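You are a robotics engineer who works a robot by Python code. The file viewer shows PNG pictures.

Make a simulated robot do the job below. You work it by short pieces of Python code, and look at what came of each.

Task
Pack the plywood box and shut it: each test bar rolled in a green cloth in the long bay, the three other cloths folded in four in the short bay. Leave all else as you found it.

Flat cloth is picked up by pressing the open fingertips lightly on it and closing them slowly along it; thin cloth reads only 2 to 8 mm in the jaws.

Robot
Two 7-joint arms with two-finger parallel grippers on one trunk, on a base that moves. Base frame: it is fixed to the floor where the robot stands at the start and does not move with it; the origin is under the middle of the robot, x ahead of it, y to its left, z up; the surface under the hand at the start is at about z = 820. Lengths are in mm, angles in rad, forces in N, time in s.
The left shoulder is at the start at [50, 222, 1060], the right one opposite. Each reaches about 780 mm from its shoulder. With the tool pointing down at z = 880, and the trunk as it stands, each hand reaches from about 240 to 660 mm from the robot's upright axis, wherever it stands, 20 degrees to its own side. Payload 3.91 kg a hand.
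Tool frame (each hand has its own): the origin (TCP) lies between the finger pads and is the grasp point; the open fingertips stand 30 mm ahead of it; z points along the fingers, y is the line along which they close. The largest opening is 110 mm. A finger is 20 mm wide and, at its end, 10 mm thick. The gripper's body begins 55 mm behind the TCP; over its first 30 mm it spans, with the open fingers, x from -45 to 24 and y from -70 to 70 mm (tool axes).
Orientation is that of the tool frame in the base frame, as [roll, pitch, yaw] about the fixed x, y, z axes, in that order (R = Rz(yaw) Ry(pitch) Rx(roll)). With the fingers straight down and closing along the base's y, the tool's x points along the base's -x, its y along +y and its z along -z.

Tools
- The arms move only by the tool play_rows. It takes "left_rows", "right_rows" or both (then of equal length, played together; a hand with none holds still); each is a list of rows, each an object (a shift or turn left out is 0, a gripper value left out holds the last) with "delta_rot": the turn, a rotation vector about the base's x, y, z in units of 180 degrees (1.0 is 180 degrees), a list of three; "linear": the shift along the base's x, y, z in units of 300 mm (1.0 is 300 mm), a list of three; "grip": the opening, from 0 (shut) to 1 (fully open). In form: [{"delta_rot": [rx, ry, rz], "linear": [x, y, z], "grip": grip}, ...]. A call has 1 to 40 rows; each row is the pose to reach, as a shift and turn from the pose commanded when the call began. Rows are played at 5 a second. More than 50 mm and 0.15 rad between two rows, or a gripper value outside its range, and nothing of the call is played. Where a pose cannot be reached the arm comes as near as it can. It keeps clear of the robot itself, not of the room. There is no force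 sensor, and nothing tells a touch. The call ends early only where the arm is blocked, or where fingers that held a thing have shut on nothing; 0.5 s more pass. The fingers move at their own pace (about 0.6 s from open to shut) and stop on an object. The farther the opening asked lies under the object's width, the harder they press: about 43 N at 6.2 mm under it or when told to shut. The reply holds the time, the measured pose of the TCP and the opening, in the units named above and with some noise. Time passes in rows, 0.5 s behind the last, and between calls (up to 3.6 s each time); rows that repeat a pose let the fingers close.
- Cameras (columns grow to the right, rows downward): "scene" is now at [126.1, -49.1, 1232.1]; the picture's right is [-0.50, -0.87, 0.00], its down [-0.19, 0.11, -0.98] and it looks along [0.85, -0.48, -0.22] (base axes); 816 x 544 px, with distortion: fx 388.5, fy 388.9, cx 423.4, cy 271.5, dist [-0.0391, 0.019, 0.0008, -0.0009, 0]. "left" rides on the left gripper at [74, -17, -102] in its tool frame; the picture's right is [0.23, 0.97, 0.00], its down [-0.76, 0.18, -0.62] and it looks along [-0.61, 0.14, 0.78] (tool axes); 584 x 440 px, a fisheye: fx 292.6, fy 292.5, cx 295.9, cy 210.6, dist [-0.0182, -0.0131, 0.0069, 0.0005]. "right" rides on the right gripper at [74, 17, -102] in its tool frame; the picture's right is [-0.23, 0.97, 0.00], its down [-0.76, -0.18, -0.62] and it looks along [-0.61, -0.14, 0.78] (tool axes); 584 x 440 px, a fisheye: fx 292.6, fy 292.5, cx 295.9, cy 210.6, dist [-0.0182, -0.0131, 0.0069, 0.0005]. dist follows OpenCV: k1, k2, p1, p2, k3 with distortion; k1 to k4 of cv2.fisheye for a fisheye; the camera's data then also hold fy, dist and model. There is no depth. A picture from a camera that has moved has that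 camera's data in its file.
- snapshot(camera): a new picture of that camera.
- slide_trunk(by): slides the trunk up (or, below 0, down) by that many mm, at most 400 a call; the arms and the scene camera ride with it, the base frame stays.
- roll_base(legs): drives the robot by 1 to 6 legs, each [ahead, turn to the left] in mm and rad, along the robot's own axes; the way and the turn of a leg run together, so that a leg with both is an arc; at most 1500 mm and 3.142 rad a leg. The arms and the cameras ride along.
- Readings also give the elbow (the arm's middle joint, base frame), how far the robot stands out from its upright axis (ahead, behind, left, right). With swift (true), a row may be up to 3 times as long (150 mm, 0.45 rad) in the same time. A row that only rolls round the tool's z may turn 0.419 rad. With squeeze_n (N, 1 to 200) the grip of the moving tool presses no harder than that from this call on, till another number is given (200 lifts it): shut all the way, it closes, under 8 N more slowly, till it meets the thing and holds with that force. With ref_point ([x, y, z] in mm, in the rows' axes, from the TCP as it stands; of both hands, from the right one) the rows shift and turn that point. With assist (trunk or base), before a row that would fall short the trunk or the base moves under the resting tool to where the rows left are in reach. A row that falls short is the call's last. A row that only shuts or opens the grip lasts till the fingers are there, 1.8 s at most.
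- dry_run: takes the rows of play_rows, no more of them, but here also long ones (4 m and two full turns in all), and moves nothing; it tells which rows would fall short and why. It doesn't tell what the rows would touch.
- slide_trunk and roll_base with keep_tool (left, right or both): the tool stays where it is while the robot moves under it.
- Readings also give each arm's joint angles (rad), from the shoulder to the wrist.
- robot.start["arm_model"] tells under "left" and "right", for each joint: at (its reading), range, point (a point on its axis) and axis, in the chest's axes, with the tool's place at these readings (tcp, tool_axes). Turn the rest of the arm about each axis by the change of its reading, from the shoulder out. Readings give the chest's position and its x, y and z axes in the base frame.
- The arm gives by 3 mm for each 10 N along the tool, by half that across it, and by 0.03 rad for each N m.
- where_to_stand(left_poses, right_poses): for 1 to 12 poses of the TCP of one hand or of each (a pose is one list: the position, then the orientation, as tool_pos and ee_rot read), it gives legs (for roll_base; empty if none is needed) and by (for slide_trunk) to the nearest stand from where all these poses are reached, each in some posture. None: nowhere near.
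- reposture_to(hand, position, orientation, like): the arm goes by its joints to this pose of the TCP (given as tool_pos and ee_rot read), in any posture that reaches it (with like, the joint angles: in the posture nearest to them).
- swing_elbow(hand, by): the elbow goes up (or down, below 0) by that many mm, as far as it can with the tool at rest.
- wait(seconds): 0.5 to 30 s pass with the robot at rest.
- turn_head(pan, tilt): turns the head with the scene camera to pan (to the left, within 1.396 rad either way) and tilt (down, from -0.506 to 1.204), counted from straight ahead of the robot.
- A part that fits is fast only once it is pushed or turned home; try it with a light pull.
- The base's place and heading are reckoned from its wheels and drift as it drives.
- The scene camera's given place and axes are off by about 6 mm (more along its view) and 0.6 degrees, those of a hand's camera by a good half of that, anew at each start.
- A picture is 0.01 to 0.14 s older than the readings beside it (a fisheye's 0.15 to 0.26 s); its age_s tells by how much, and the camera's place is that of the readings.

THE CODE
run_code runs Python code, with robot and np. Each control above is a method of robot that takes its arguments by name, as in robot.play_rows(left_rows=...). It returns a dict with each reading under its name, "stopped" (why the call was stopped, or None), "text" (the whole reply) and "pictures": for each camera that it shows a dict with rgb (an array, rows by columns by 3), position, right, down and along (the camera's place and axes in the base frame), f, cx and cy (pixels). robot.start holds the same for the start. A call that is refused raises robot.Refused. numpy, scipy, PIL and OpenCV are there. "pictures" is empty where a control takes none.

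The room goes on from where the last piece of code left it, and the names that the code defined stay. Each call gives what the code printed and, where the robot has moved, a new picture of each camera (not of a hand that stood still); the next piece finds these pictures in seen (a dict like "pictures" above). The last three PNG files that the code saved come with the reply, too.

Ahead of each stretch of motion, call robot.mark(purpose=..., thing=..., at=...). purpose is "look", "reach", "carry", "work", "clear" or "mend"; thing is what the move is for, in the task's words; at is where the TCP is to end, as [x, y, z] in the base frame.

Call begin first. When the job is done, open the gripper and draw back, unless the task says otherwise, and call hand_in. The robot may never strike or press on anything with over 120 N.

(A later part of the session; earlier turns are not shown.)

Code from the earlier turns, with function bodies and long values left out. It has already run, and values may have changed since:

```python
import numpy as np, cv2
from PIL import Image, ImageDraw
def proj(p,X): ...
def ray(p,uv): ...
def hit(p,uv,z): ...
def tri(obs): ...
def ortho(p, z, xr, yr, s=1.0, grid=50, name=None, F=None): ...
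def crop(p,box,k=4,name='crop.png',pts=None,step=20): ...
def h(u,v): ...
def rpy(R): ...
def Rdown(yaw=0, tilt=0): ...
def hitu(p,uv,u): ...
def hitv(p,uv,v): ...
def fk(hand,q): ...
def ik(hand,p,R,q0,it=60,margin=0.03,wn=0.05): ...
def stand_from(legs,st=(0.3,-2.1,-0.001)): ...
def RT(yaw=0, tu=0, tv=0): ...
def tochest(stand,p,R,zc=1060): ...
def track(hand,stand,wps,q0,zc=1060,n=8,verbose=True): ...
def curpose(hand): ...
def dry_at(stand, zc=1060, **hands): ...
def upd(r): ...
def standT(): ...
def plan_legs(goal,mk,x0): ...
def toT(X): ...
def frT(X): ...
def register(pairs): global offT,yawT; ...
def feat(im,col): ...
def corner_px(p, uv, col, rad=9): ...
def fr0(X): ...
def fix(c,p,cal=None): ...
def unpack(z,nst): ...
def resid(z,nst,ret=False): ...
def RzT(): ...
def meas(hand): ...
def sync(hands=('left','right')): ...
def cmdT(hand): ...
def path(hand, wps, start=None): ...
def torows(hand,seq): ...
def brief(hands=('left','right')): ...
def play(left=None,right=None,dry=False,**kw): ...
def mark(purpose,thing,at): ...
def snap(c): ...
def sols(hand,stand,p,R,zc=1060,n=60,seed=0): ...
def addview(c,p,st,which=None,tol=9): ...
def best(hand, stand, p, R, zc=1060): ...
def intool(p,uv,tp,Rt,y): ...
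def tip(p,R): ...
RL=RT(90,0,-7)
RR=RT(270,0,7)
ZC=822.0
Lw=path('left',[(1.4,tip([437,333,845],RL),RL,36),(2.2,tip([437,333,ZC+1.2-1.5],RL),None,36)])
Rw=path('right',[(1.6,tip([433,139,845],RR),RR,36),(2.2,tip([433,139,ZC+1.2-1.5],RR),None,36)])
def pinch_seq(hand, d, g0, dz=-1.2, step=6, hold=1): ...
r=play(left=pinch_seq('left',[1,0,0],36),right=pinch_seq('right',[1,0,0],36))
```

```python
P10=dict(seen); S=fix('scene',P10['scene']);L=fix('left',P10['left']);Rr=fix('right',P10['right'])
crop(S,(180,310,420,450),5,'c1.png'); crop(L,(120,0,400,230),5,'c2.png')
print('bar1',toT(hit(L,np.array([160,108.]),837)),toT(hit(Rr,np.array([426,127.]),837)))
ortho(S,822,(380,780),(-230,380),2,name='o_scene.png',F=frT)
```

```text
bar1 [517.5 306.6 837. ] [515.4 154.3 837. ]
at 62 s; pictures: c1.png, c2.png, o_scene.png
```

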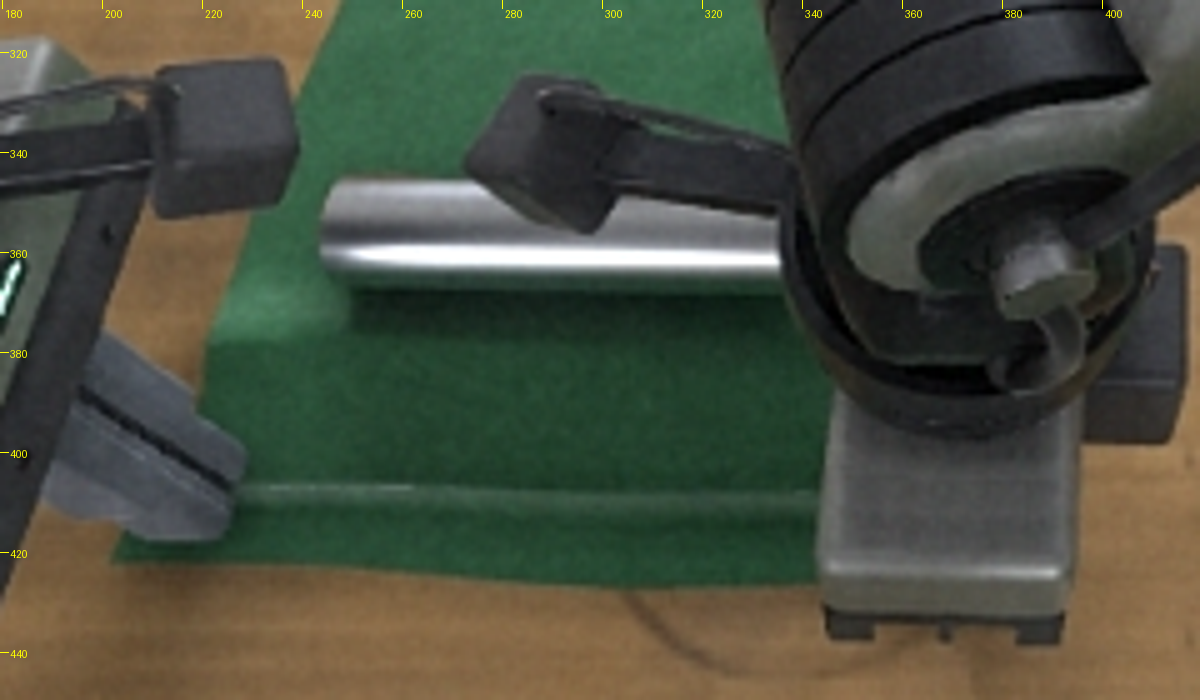

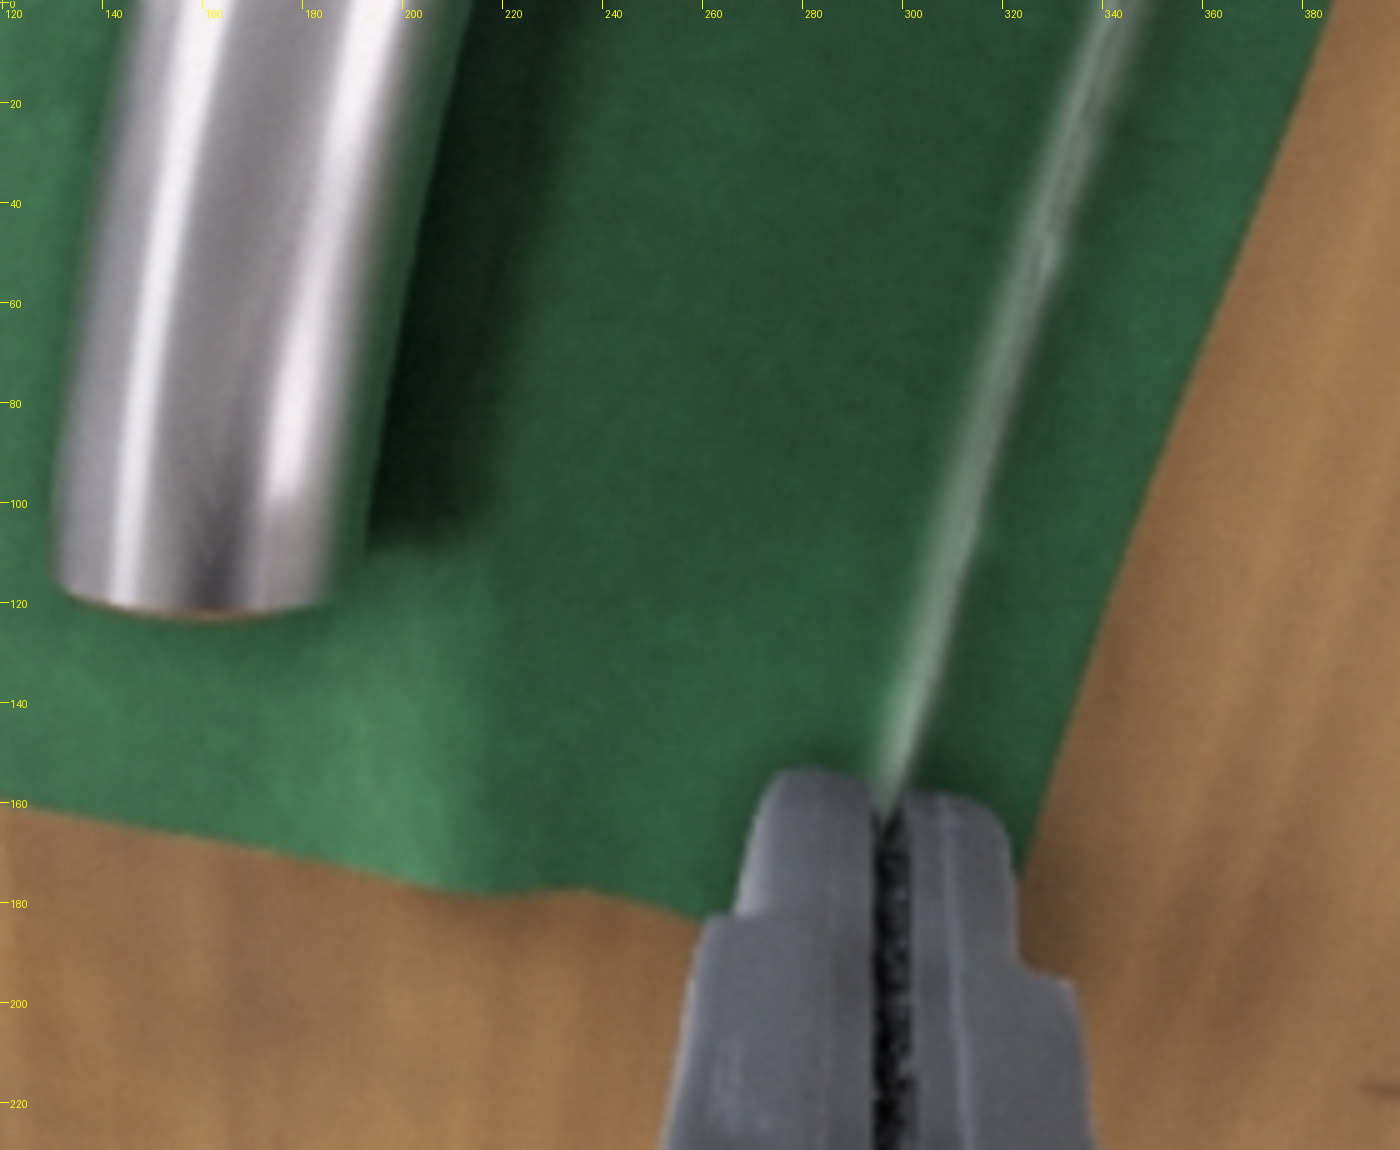

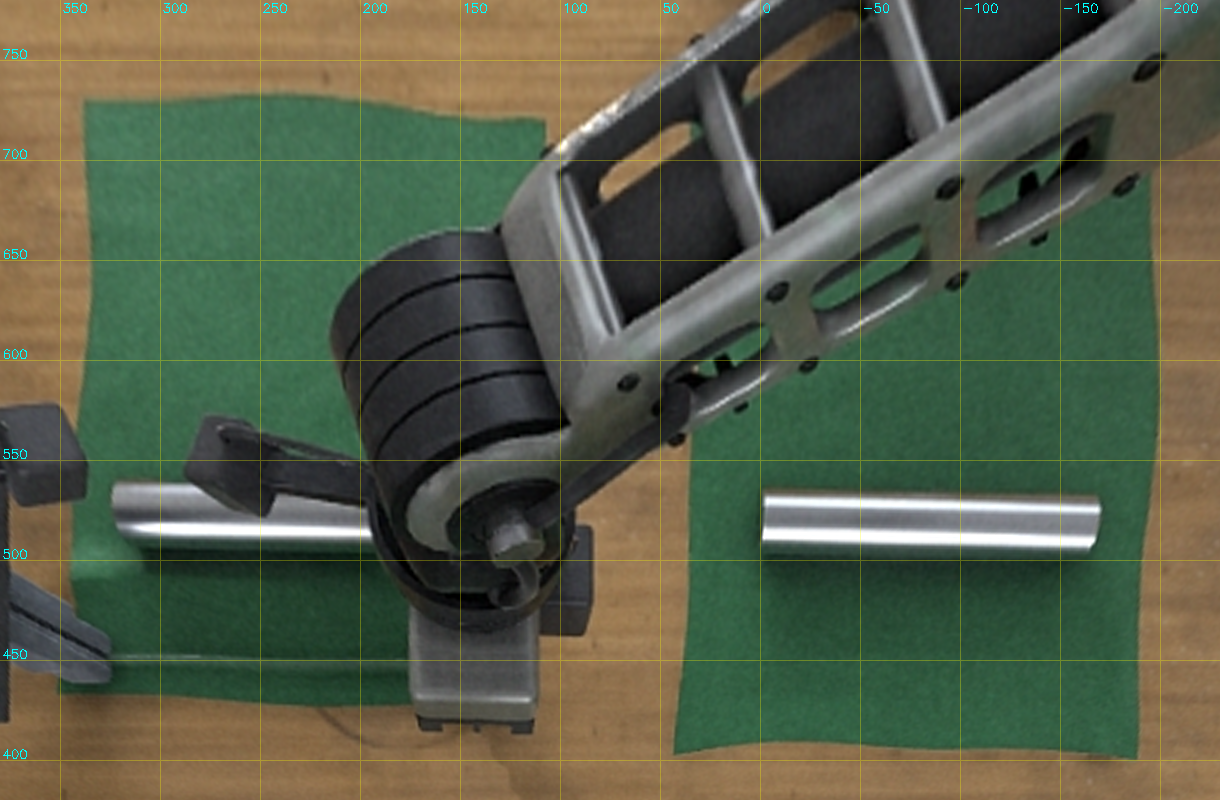

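```python
def flap_path(hand,v,ub,extra=0):
    sg=-1 if hand=='left' else 1; yaw=90 if hand=='left' else 270
    W=[(0.6,(ub-56,848),-3,7),(1.2,(ub-28,872),-14,7),(1.8,(ub+2,871),-28,8),(2.6,(ub+20+extra,859),-40,9)]
    return path(hand,[(t,tip([u,v,z],RT(yaw,tu,sg*tv)),RT(yaw,tu,sg*tv),0) for t,(u,z),tu,tv in W])
mark('work','green cloth',[555,337,882])
r=play(left=flap_path('left',333,517),right=flap_path('right',139,515))
```

```text
!! None {"left joints allow a turn about the tool's z of": [1.92, -4.363], "right joints allow a turn about the tool's z of": [4.014, -2.269]}
left T [556.  335.9 883. ] off [-0.3 -0.7  1.3] rot 0.007 open 1.7 q [1.438, 0.735, -1.96, 1.295, -1.066, 1.625, -1.148] elbow [ 453.5  482.9 1162. ]
right T [554.2 134.5 882.8] off [-0.1 -0.9  1.1] rot 0.007 open 2.2 q [1.285, -0.098, -1.74, 0.815, -1.059, 1.614, -0.768] elbow [ 497.6  -99.8 1113. ]
t 65.4 chest z 1200.0 stand [162.4  75.6  -0.8]
at 65 s; pictures: scene, right, left
```

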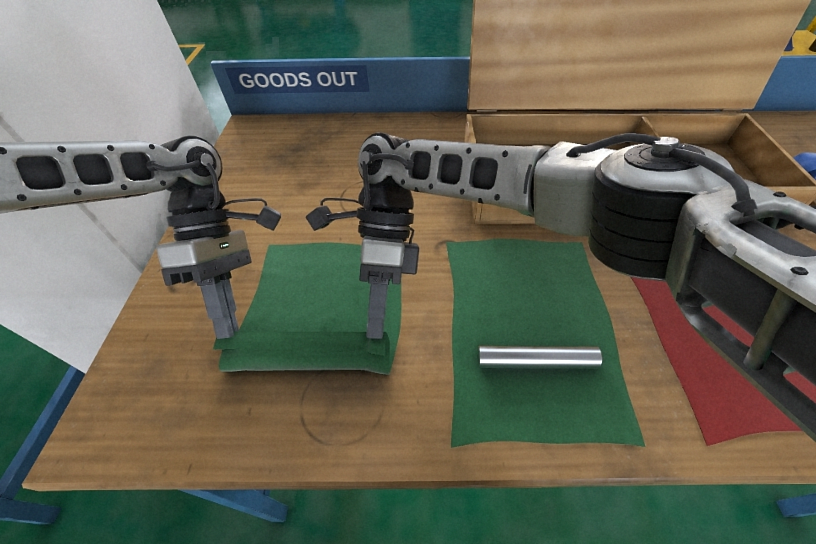

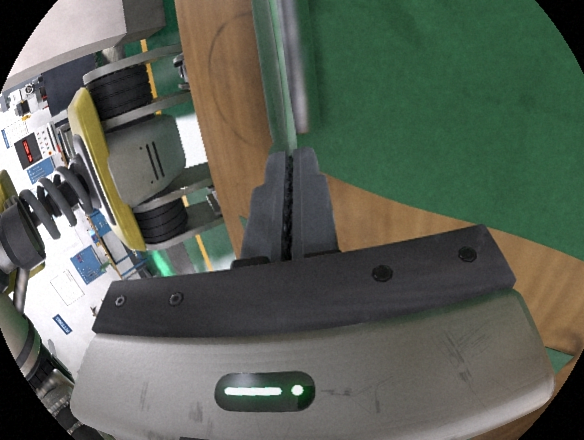

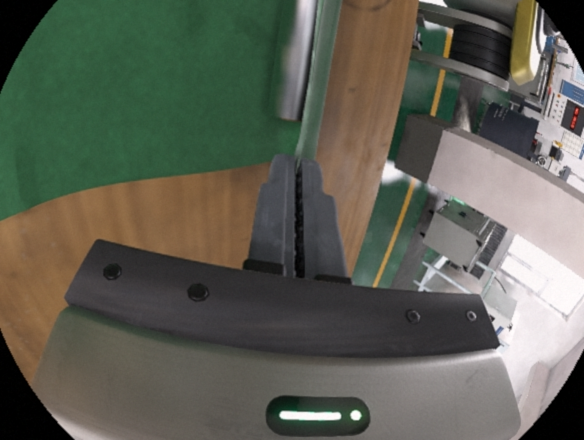

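```python
P11=dict(seen); L=fix('left',P11['left']);Rr=fix('right',P11['right'])
print(toT(hit(L,np.array([277,108.]),837)),toT(hit(Rr,np.array([316,120.]),837)))
def release_flap(hand):
    p,R=cmdT(hand)
    return path(hand,[(0.2,None,None,14,'stop'),(0.6,p+[6,0,0],None,34),(1.4,p+[50,0,32],None,36)])
mark('clear','green cloth',cmdT('left')[0]+[50,0,32])
r=play(left=release_flap('left'),right=release_flap('right'))
```

```text
[531.3 304.6 837. ] [535.5 157.8 837. ]
!! None {"left joints allow a turn about the tool's z of": [1.745, -4.363], "right joints allow a turn about the tool's z of": [4.014, 0.0]}
left T [606.2 335.8 915.7] off [-0.1 -0.8  2. ] rot 0.003 open 36.7 q [1.468, 0.602, -1.92, 1.025, -1.033, 1.78, -1.243] elbow [ 476.9  450.1 1167. ]
right T [603.4 134.3 915.8] off [-0.9 -1.1  2.1] rot 0.004 open 33.6 q [1.321, -0.398, -1.833, 0.136, -0.976, 1.861, -1.084] elbow [ 474.3  -14.8 1129. ]
t 67.9 chest z 1199.9 stand [162.4  75.6  -0.8]
at 68 s; pictures: scene, right, left
```

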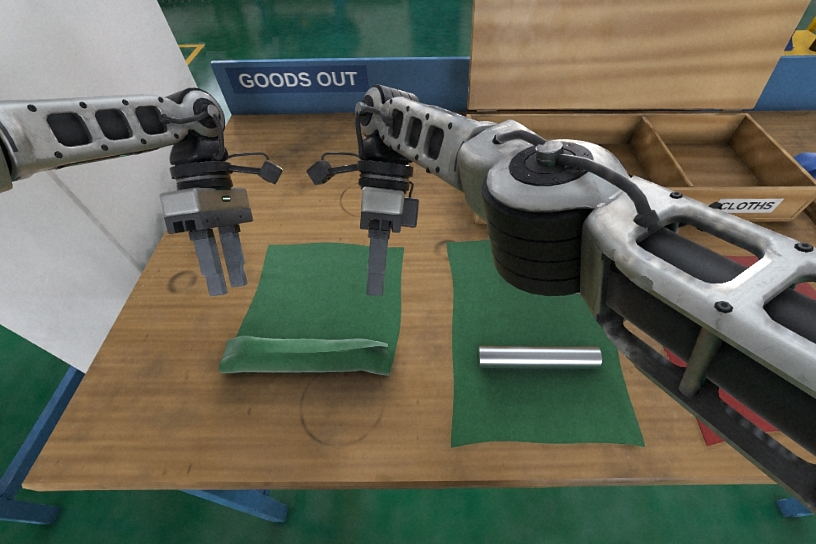

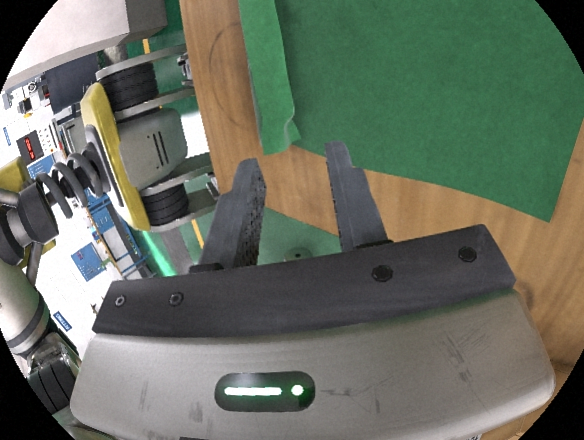

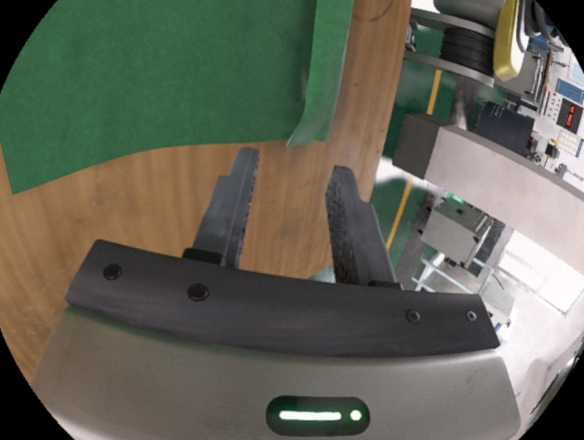

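```python
P12=dict(seen); S=snap('scene');L=snap('left');Rr=snap('right')
crop(S,(200,310,420,400),6,'c1.png',step=10); crop(L,(250,0,380,170),7,'c2.png',step=10); crop(Rr,(210,0,340,170),7,'c3.png',step=10)
```

```text
at 68 s; pictures: c1.png, c2.png, c3.png
```

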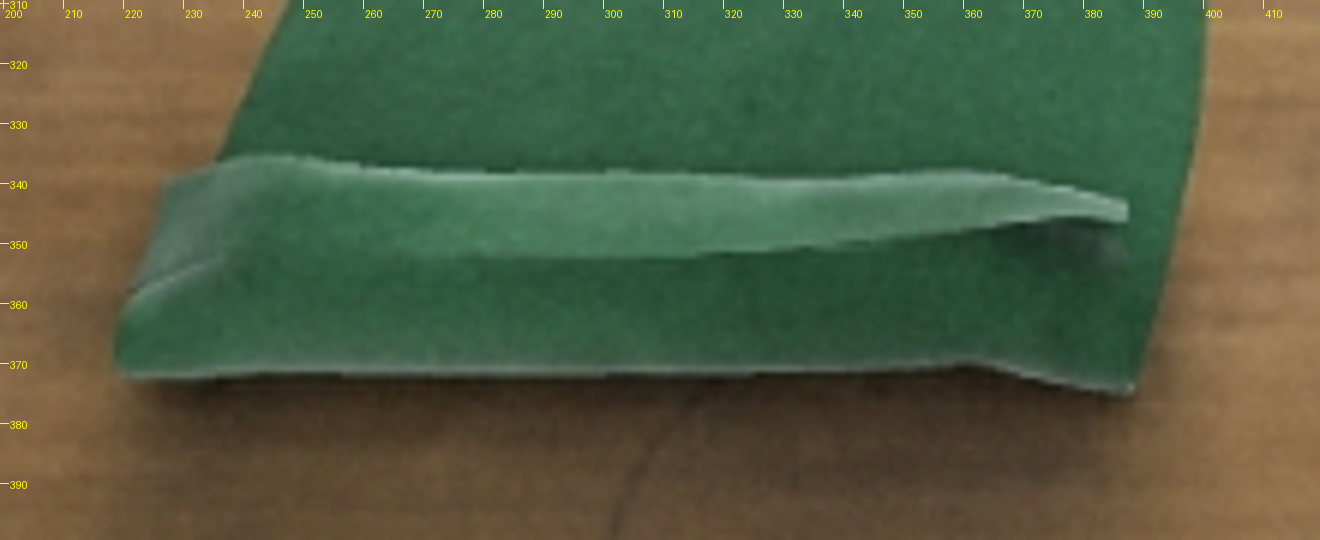

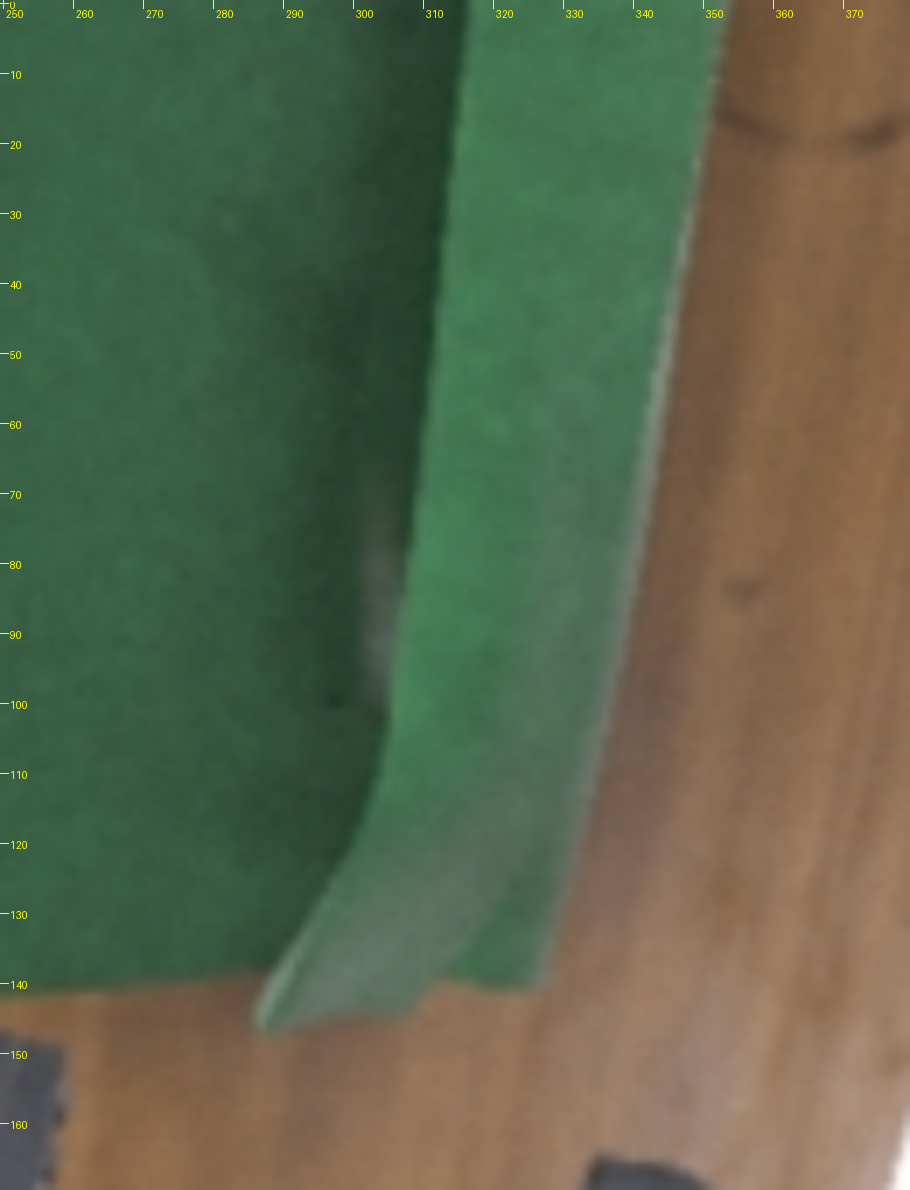

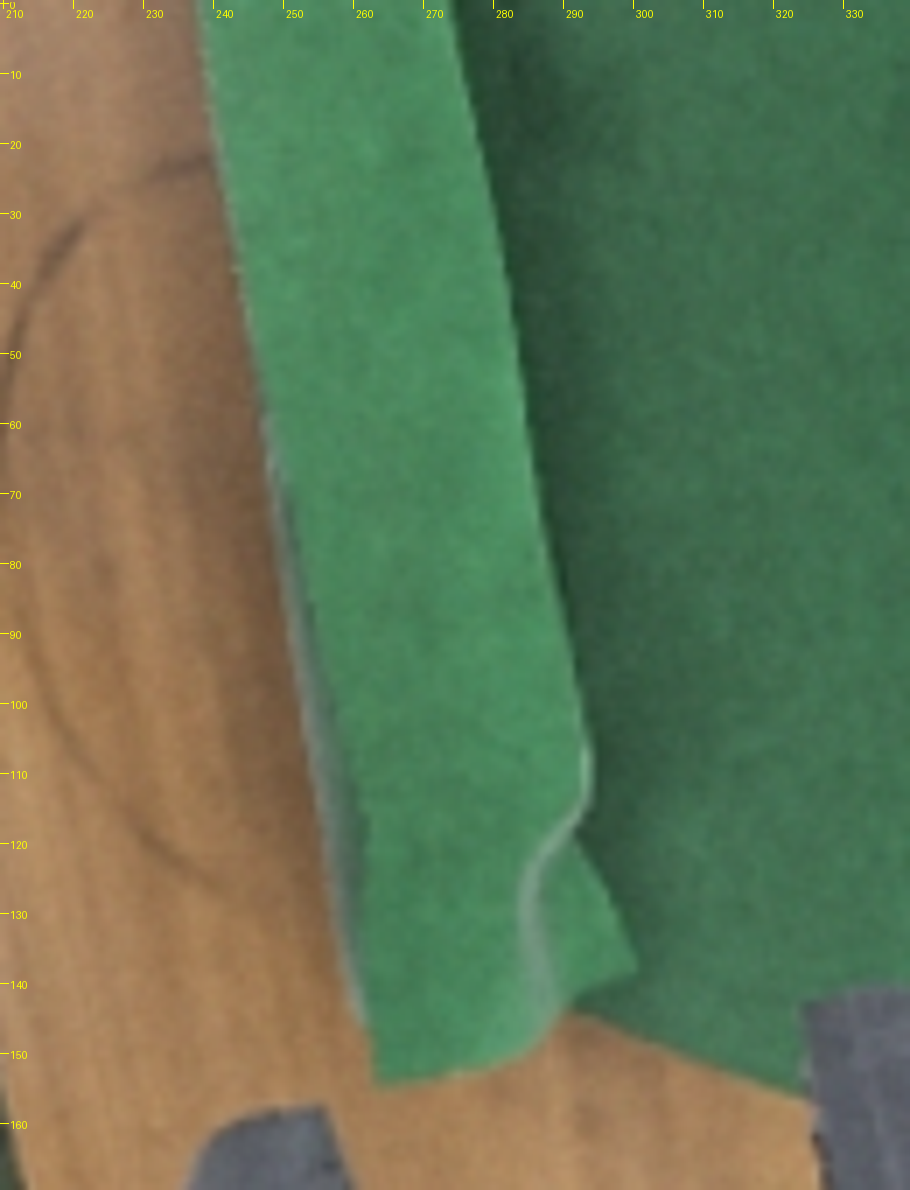

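```python
def section(items,ur=(470,620),zr=(810,900),k=8,name='sec.png',circ=()):
    W=Image.new('RGB',((ur[1]-ur[0])*k,(zr[1]-zr[0])*k),'white'); d=ImageDraw.Draw(W)
    f=lambda u,z:((u-ur[0])*k,(zr[1]-z)*k)
    for u in range(ur[0],ur[1],10): d.line([f(u,zr[0]),f(u,zr[1])],fill=(225,225,225)); d.text(f(u,zr[0]+2),str(u),fill='black')
    for z in range(zr[0],zr[1],10): d.line([f(ur[0],z),f(ur[1],z)],fill=(225,225,225)); d.text(f(ur[0],z),str(z),fill='black')
    for p,uv,col,lab in items:
        a=toT(hit(p,np.array(uv,float),zr[0]));b=toT(hit(p,np.array(uv,float),zr[1]-5))
        d.line([f(a[0],a[2]),f(b[0],b[2])],fill=col,width=2); d.text(f(b[0],b[2]),lab+' v%d'%((a[1]+b[1])/2),fill=col)
    for u,z,r_ in circ: d.ellipse([*f(u-r_,z+r_),*f(u+r_,z-r_)],outline='black')
    W.save(name)
section([(S,(300,371.5),'red','back'),(S,(300,352),'orange','mid'),(S,(300,338),'red','front'),(L,(316,10),'blue','front'),(L,(351.5,10),'blue','back'),(L,(307,85),'cyan','front'),(L,(338,85),'cyan','back'),(L,(296,98),'cyan','bar'),(Rr,(239,10),'green','back'),(Rr,(275.5,10),'green','front')],circ=[(516,837,15)])
print(toT(tri([(S,np.array((227,339.))),(L,np.array((287,147.)))])[0]),toT(tri([(S,np.array((388.5,375.))),(Rr,np.array((263,154.5)))])[0]),toT(tri([(S,np.array((387.5,344.))),(Rr,np.array((287,147.5)))])[0]),toT(hit(Rr,np.array((300.5,138)),830)),toT(hit(Rr,np.array((300.5,138)),860)))
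```

```text
[540.6 344.5 837.2] [490.7 114.8 835. ] [529.7 123.  840.9] [535.2 128.  830. ] [562.3 140.8 860. ]
at 68 s; pictures: sec.png
```

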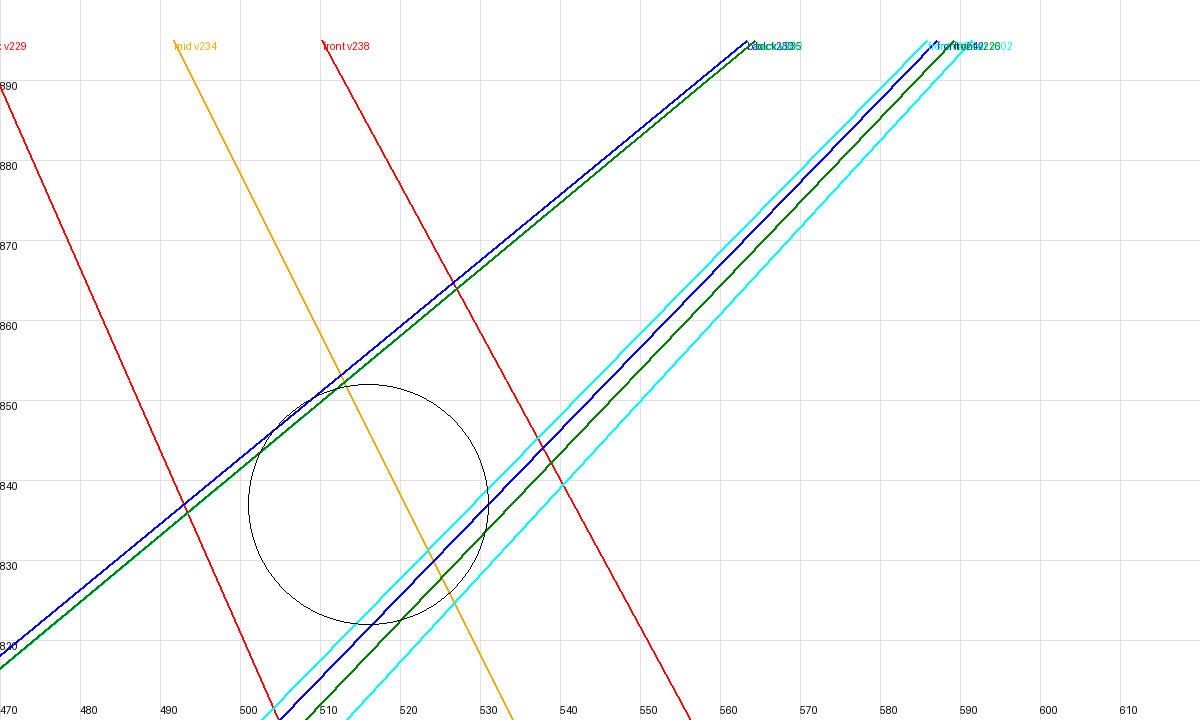

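```python
def pinch_seq(hand,d,g0,start=None,step=6,hold=1,lead=0.7):
    p,R=cmdT(hand) if start is None else start; d=np.array(d,float); seq=[]; g=g0; tot=(g0-2)/2
    while g-step>=11.9:
        g-=step; seq.append((p+d*min((g0-g+lead*step)/2,tot),R,g))
    seq.append((p+d*tot,R,0)); seq+=[seq[-1]]*hold
    return seq
def touch(u,v,R,press=2.5,zc=821.5):
    low=max((R@np.array([x,0,0]))[2] for x in(10,-10))
    return tip([u,v,zc+low-press],R)
pl=touch(432.5,24,RL); pr=touch(428.5,-170,RR)
Lw=path('left',[(1.6,tip([500,150,885],RT(90,-15,-8)),RT(90,-15,-8),30),(2.8,pl+[0,0,22],RL,30),(3.6,pl,None,30)])
Rw=path('right',[(1.6,tip([497,-48,885],RT(270,-15,8)),RT(270,-15,8),30),(2.8,pr+[0,0,22],RR,30),(3.6,pr,None,30)])
Lw+=[Lw[-1]]+pinch_seq('left',[1,0,0],30,start=Lw[-1][:2]); Rw+=[Rw[-1]]+pinch_seq('right',[1,0,0],30,start=Rw[-1][:2])
mark('reach','green cloth',pl+[14,0,0])
r=play(left=Lw,right=Rw)
```

```text
!! None {"left joints allow a turn about the tool's z of": [3.491, -3.491], "right joints allow a turn about the tool's z of": [3.491, -2.618]}
left T [444.8  26.8 852.6] off [-1.7 -0.9  2.6] rot 0.004 open 1.7 q [1.47, 0.08, -2.035, 1.906, -1.883, 1.052, 0.363] elbow [ 516.6  303.1 1160. ]
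right T [ 441.4 -173.9  852.3] off [-1.1 -0.3  2.3] rot 0.004 open 2.0 q [1.494, 1.241, -2.159, 2.279, -1.995, 0.991, -0.449] elbow [ 323.2 -421.5 1179. ]
t 72.7 chest z 1198.5 stand [162.4  75.6  -0.8]
at 73 s; pictures: scene, right, left
```

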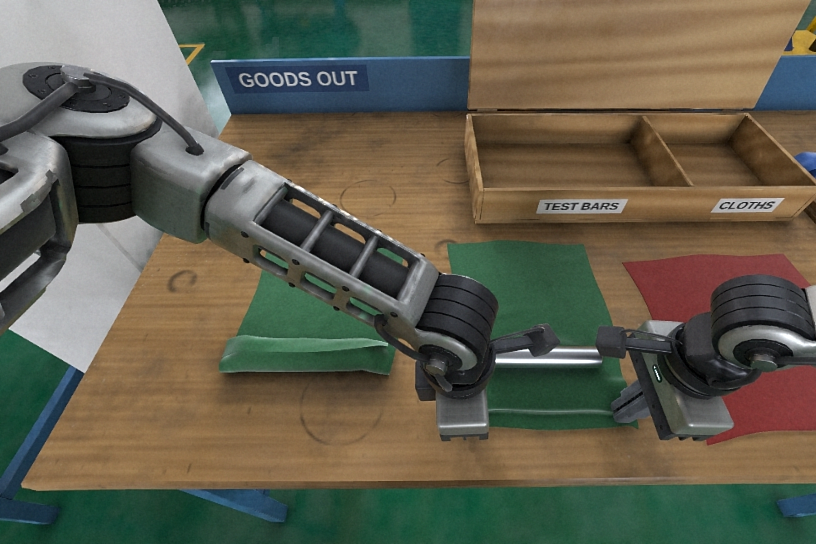

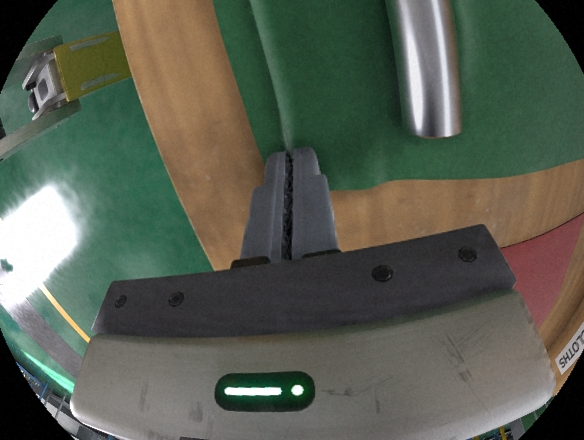

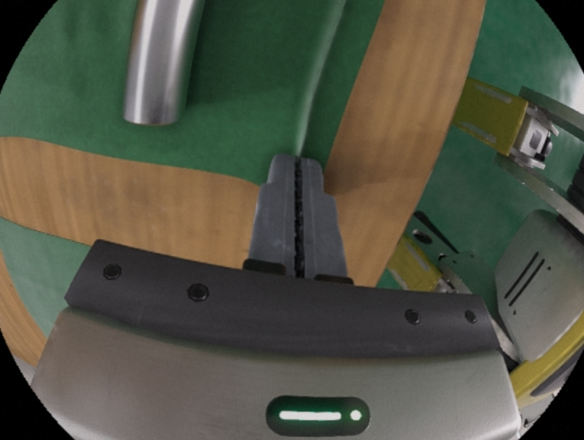

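```python
def flap2(hand,v,ub):
    sg=-1 if hand=='left' else 1; yaw=90 if hand=='left' else 270
    W=[(0.6,(ub-62,850),-3,7),(1.2,(ub-30,878),-12,7),(1.8,(ub+6,876),-24,8),(2.6,(ub+33,856),-32,9)]
    return path(hand,[(t,tip([u,v,z],RT(yaw,tu,sg*tv)),RT(yaw,tu,sg*tv),0) for t,(u,z),tu,tv in W])
mark('work','green cloth',[565,27,882])
r=play(left=flap2('left',24,518),right=flap2('right',-170,514))
P13=r['pictures']
def release_flap(hand):
    p,R=cmdT(hand)
    return path(hand,[(0.2,None,None,14,'stop'),(0.6,p+[4,0,0],None,30),(1.4,p+[25,0,32],None,30)])
mark('clear','green cloth',cmdT('left')[0]+[25,0,32])
r=play(left=release_flap('left'),right=release_flap('right'))
```

```text
!! None {"left joints allow a turn about the tool's z of": [2.269, -4.014], "right joints allow a turn about the tool's z of": [4.189, -1.92]}
left T [566.2  27.2 883.2] off [-0.7 -0.8  2.1] rot 0.007 open 1.7 q [1.332, 0.012, -1.758, 1.004, -1.127, 1.477, -0.679] elbow [ 509.2  280.1 1126. ]
right T [ 563.  -173.7  882.5] off [0.1 0.3 1.4] rot 0.004 open 2.0 q [1.484, 0.74, -1.979, 1.375, -1.112, 1.501, -1.105] elbow [ 443.6 -334.3 1172. ]
t 75.8 chest z 1200.3 stand [162.4  75.6  -0.8]
!! None {"left joints allow a turn about the tool's z of": [2.269, -4.014], "right joints allow a turn about the tool's z of": [4.363, -1.92]}
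left T [591.9  27.4 915.1] off [ 0.  -0.6  2. ] rot 0.003 open 29.7 q [1.381, -0.033, -1.723, 0.874, -1.094, 1.578, -0.735] elbow [ 511.   267.2 1141. ]
right T [ 588.  -174.6  914.5] off [ 0.1 -0.6  1.4] rot 0.004 open 30.0 q [1.531, 0.702, -1.946, 1.29, -1.082, 1.593, -1.127] elbow [ 451.9 -325.4 1183. ]
t 77.9 chest z 1200.2 stand [162.4  75.6  -0.8]
at 78 s; pictures: scene, right, left
```

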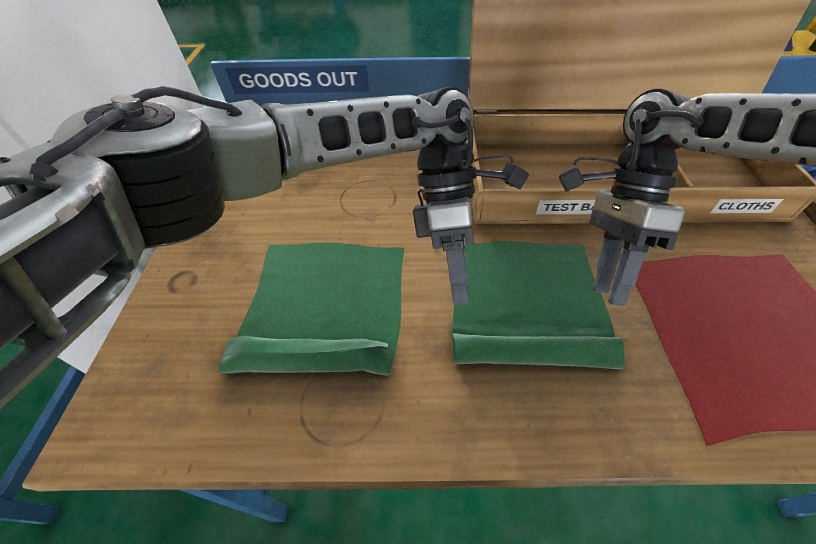

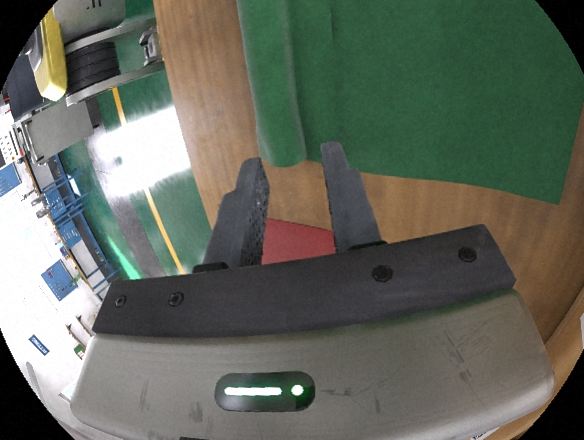

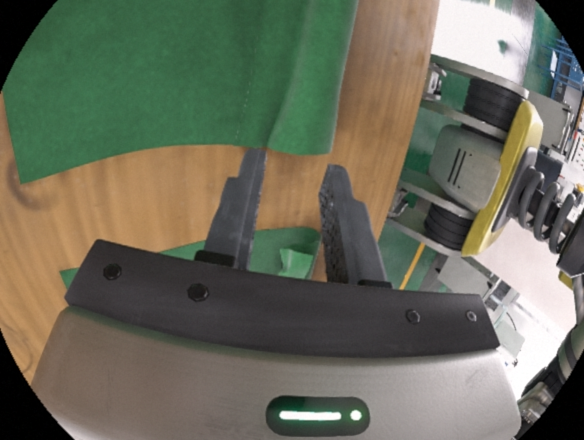

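```python
P14=dict(seen); S=snap('scene');L=snap('left');Rr=snap('right')
def sheet(items,name):
    ims=[]
    for p,box,k in items:
        crop(p,box,k,'tmp.jpg',step=10 if k>=5 else 20); ims.append(Image.open('tmp.jpg').copy())
    W=Image.new('RGB',(sum(i.width for i in ims),max(i.height for i in ims))); x=0
    for i in ims: W.paste(i,(x,0)); x+=i.width
    W.save(name)
crop(S,(430,300,650,390),6,'c1.png',step=10); sheet([(L,(220,0,370,170),5),(Rr,(220,0,370,180),5)],'c2.png')
section([(S,(540,367),'red','back'),(S,(540,336),'red','front'),(L,(356,10),'blue','back'),(L,(262,10),'blue','edge'),(L,(300,20),'cyan','foot'),(Rr,(237,10),'green','back'),(Rr,(330,10),'green','edge'),(Rr,(289,10),'lime','foot')],circ=[(520,837,15)])
```

```text
at 78 s; pictures: c1.png, c2.png, sec.png
```

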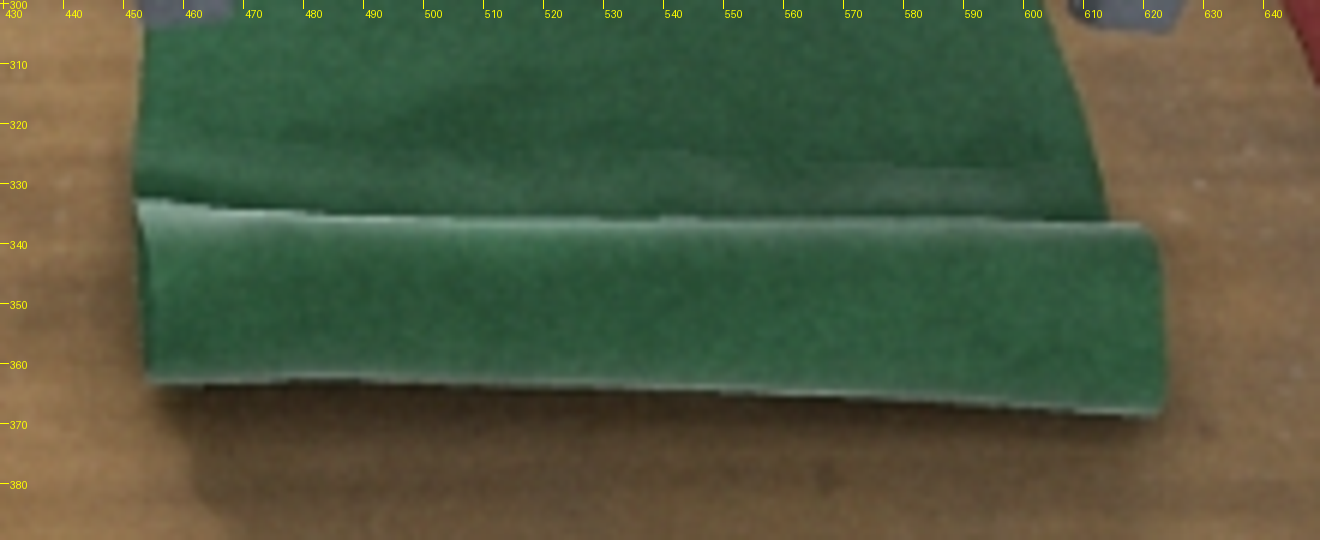

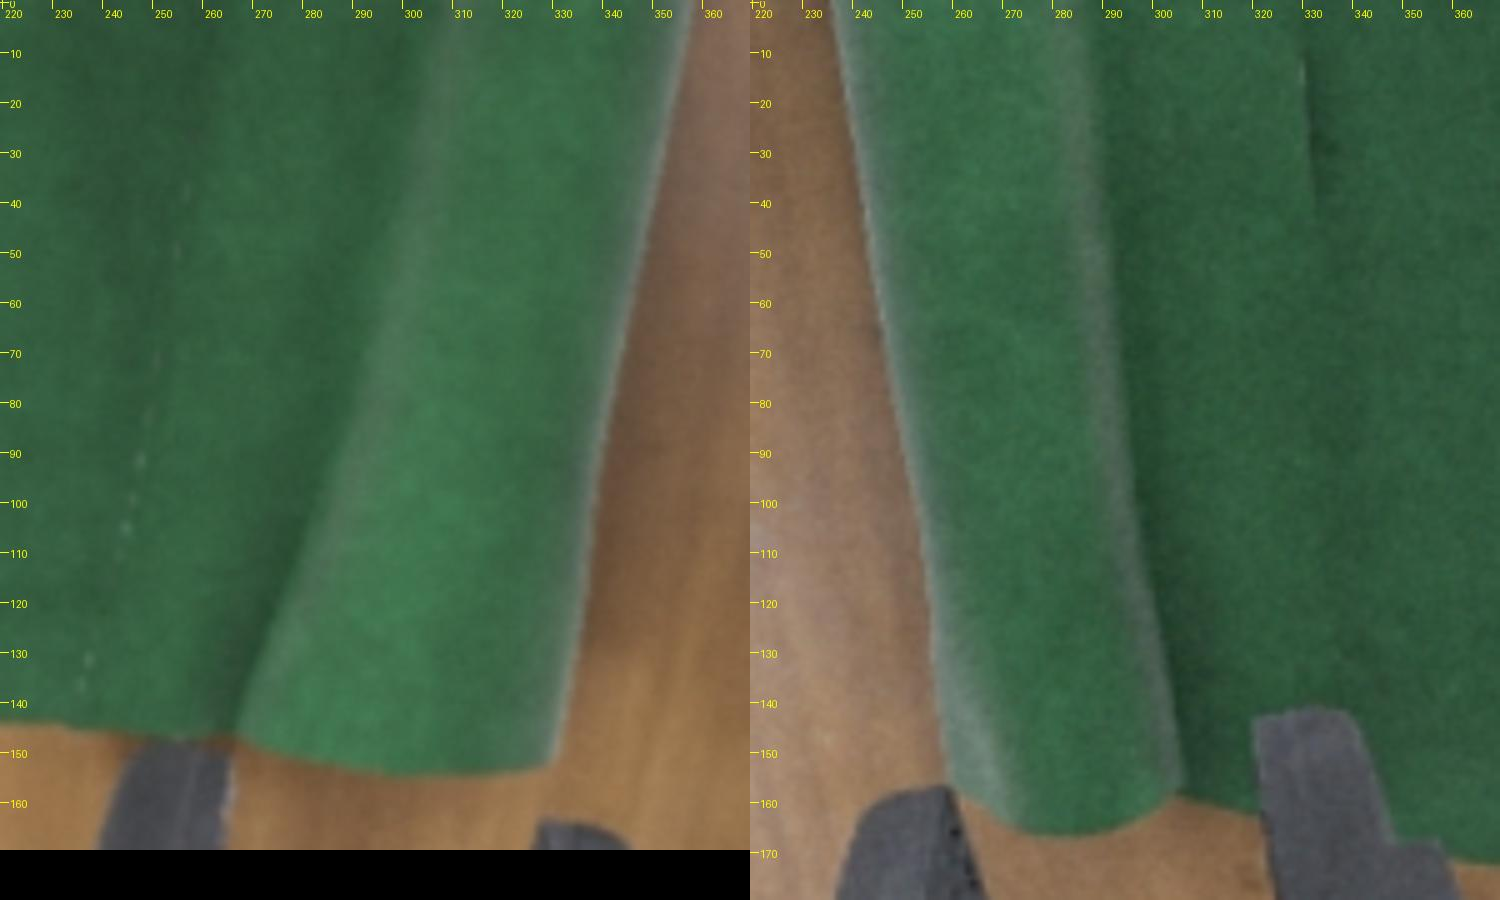

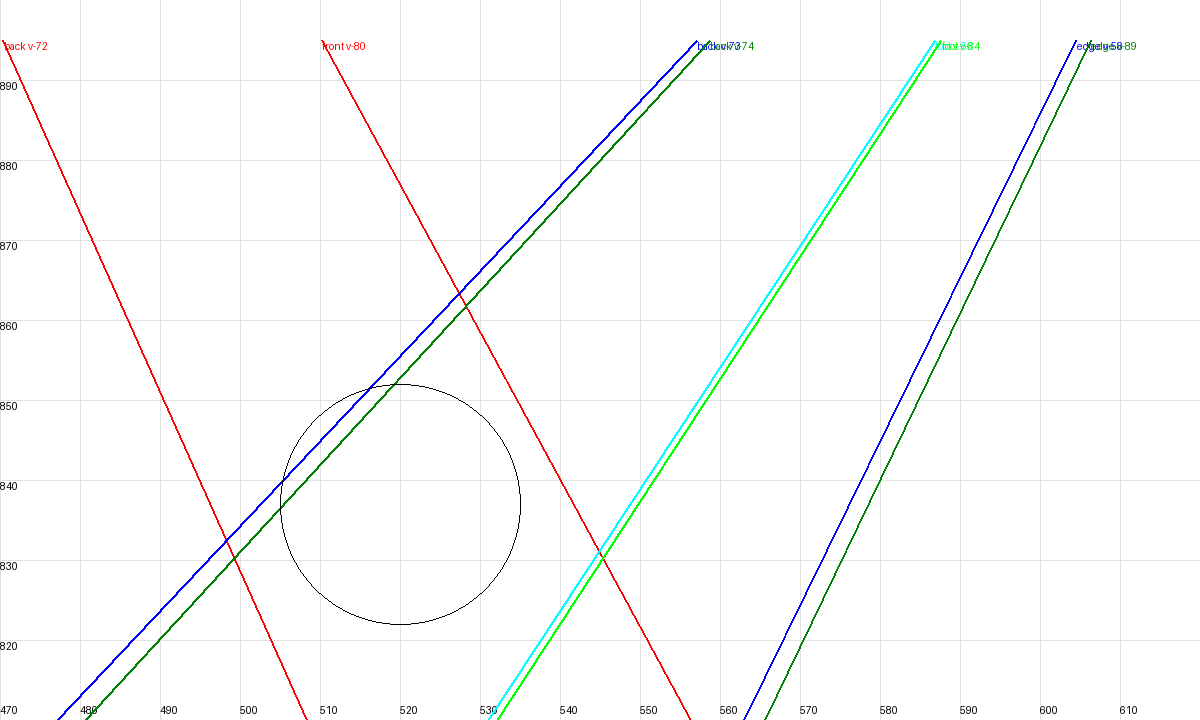

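```python
ZT=820.0
def stroke_pts(uc,R,n=8,p0=55,p1=30,hw=8,dl=2.0):
    p0,p1=np.radians(p0),np.radians(p1); tot=p0+2*hw/R+p1; zc=ZT+R; Rp=R-dl; out=[]
    for k in range(n+1):
        s_=k/n; th=tot*(0.35*s_+0.65*(3*s_*s_-2*s_**3)); xc=uc+R*th
        if th<p0: f=th-p0; out.append((xc+Rp*np.sin(f)-hw,zc+Rp*np.cos(f)))
        elif th<p0+2*hw/R: out.append((xc-hw+(th-p0)*R,zc+Rp))
        else: f=th-p0-2*hw/R; out.append((xc+Rp*np.sin(f)+hw,zc+Rp*np.cos(f)))
    return out,uc+R*tot
def stroke_seq(uc,v,R,Rm,dv=0,**k):
    pts_,un=stroke_pts(uc,R,**k)
    seq=[(tip([u,v+dv*(u-uc),z],Rm),Rm,0) for u,z in pts_]
    u,z=pts_[-1]
    seq.append((tip([u+1,v+dv*(u-uc),z+7],Rm),Rm,0))
    return seq,un
RL0=RT(88.7); RR0=RT(268.5)
sl,u1=stroke_seq(518.5,231,16.5,RL0); sr,u2=stroke_seq(524,-78,16.5,RR0)
print([np.round(a[0],1).tolist() for a in sl],u1,u2)
Lw=path('left',[(2.0,sl[0][0]+[-8,0,28],RL0,0),(2.8,sl[0][0],None,0)])+sl[1:]
Rw=path('right',[(2.0,sr[0][0]+[-8,0,28],RR0,0),(2.8,sr[0][0],None,0)])+sr[1:]
for W in (Lw,Rw):
    p,R,g=W[-1]; W+=[(p+[-10,0,12],R,0),(p+[-32,0,16],R,0)]
mark('work','test bars rolled in green cloths',Lw[-1][0])
r=play(left=Lw,right=Rw)
```

```text
[[498.6, 231.0, 874.8], [503.2, 231.0, 876.8], [511.3, 231.0, 879.3], [522.2, 231.0, 880.9], [535.1, 231.0, 881.0], [548.3, 231.0, 881.0], [560.2, 231.0, 881.0], [569.0, 231.0, 880.1], [574.2, 231.0, 879.1], [575.2, 231.0, 886.1]] 558.9782427592205 564.4782427592205
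!! None {"left joints allow a turn about the tool's z of": [2.618, -3.316], "right joints allow a turn about the tool's z of": [3.316, -2.618]}
left T [542.8 230.7 904. ] off [-0.4 -0.3  1.9] rot 0.004 open 0.0 q [1.614, 0.733, -2.014, 2.018, -1.731, 1.183, -0.272] elbow [ 456.4  483.5 1206. ]
right T [548.6 -78.4 903.2] off [-0.2 -0.4  1.1] rot 0.006 open 0.0 q [1.651, 0.693, -2.056, 1.976, -1.696, 1.145, -0.258] elbow [ 453.6 -324.  1214. ]
t 83.5 chest z 1203.8 stand [162.4  75.6  -0.8]
at 83 s; pictures: scene, right, left
```

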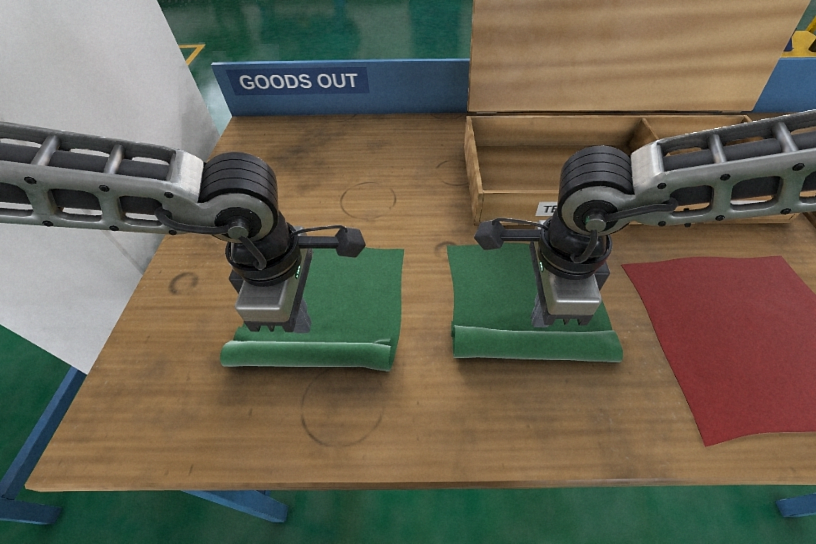

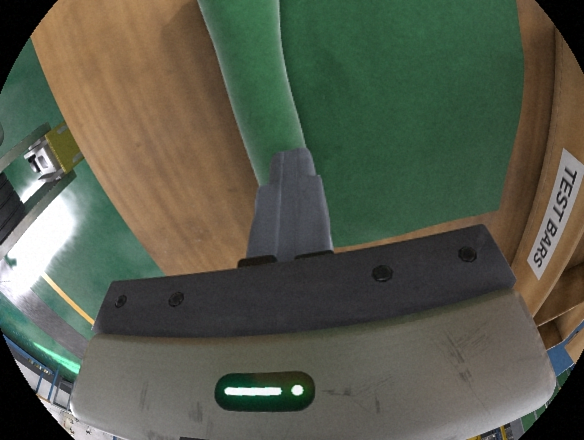

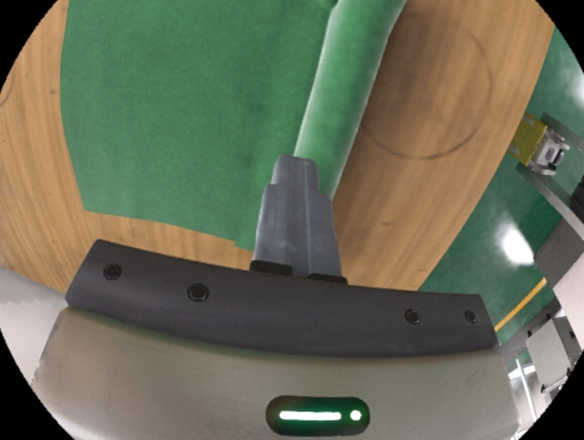

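```python
P15=dict(seen); S=snap('scene');L=snap('left');Rr=snap('right')
crop(S,(200,290,650,390),3,'c1.png',step=10); sheet([(L,(200,0,420,270),3),(Rr,(170,0,390,270),3)],'c2.png')
section([(S,(320,368),'red','back'),(S,(320,341.5),'red','front'),(L,(383,50),'blue','back'),(L,(322,45),'blue','front'),(S,(520,359),'orange','back'),(S,(520,329.5),'orange','front'),(Rr,(213,40),'green','back'),(Rr,(282,40),'green','front')],circ=[(520,836.5,16.5),(530,836.5,16.5)])
```

```text
at 83 s; pictures: c1.png, c2.png, sec.png
```

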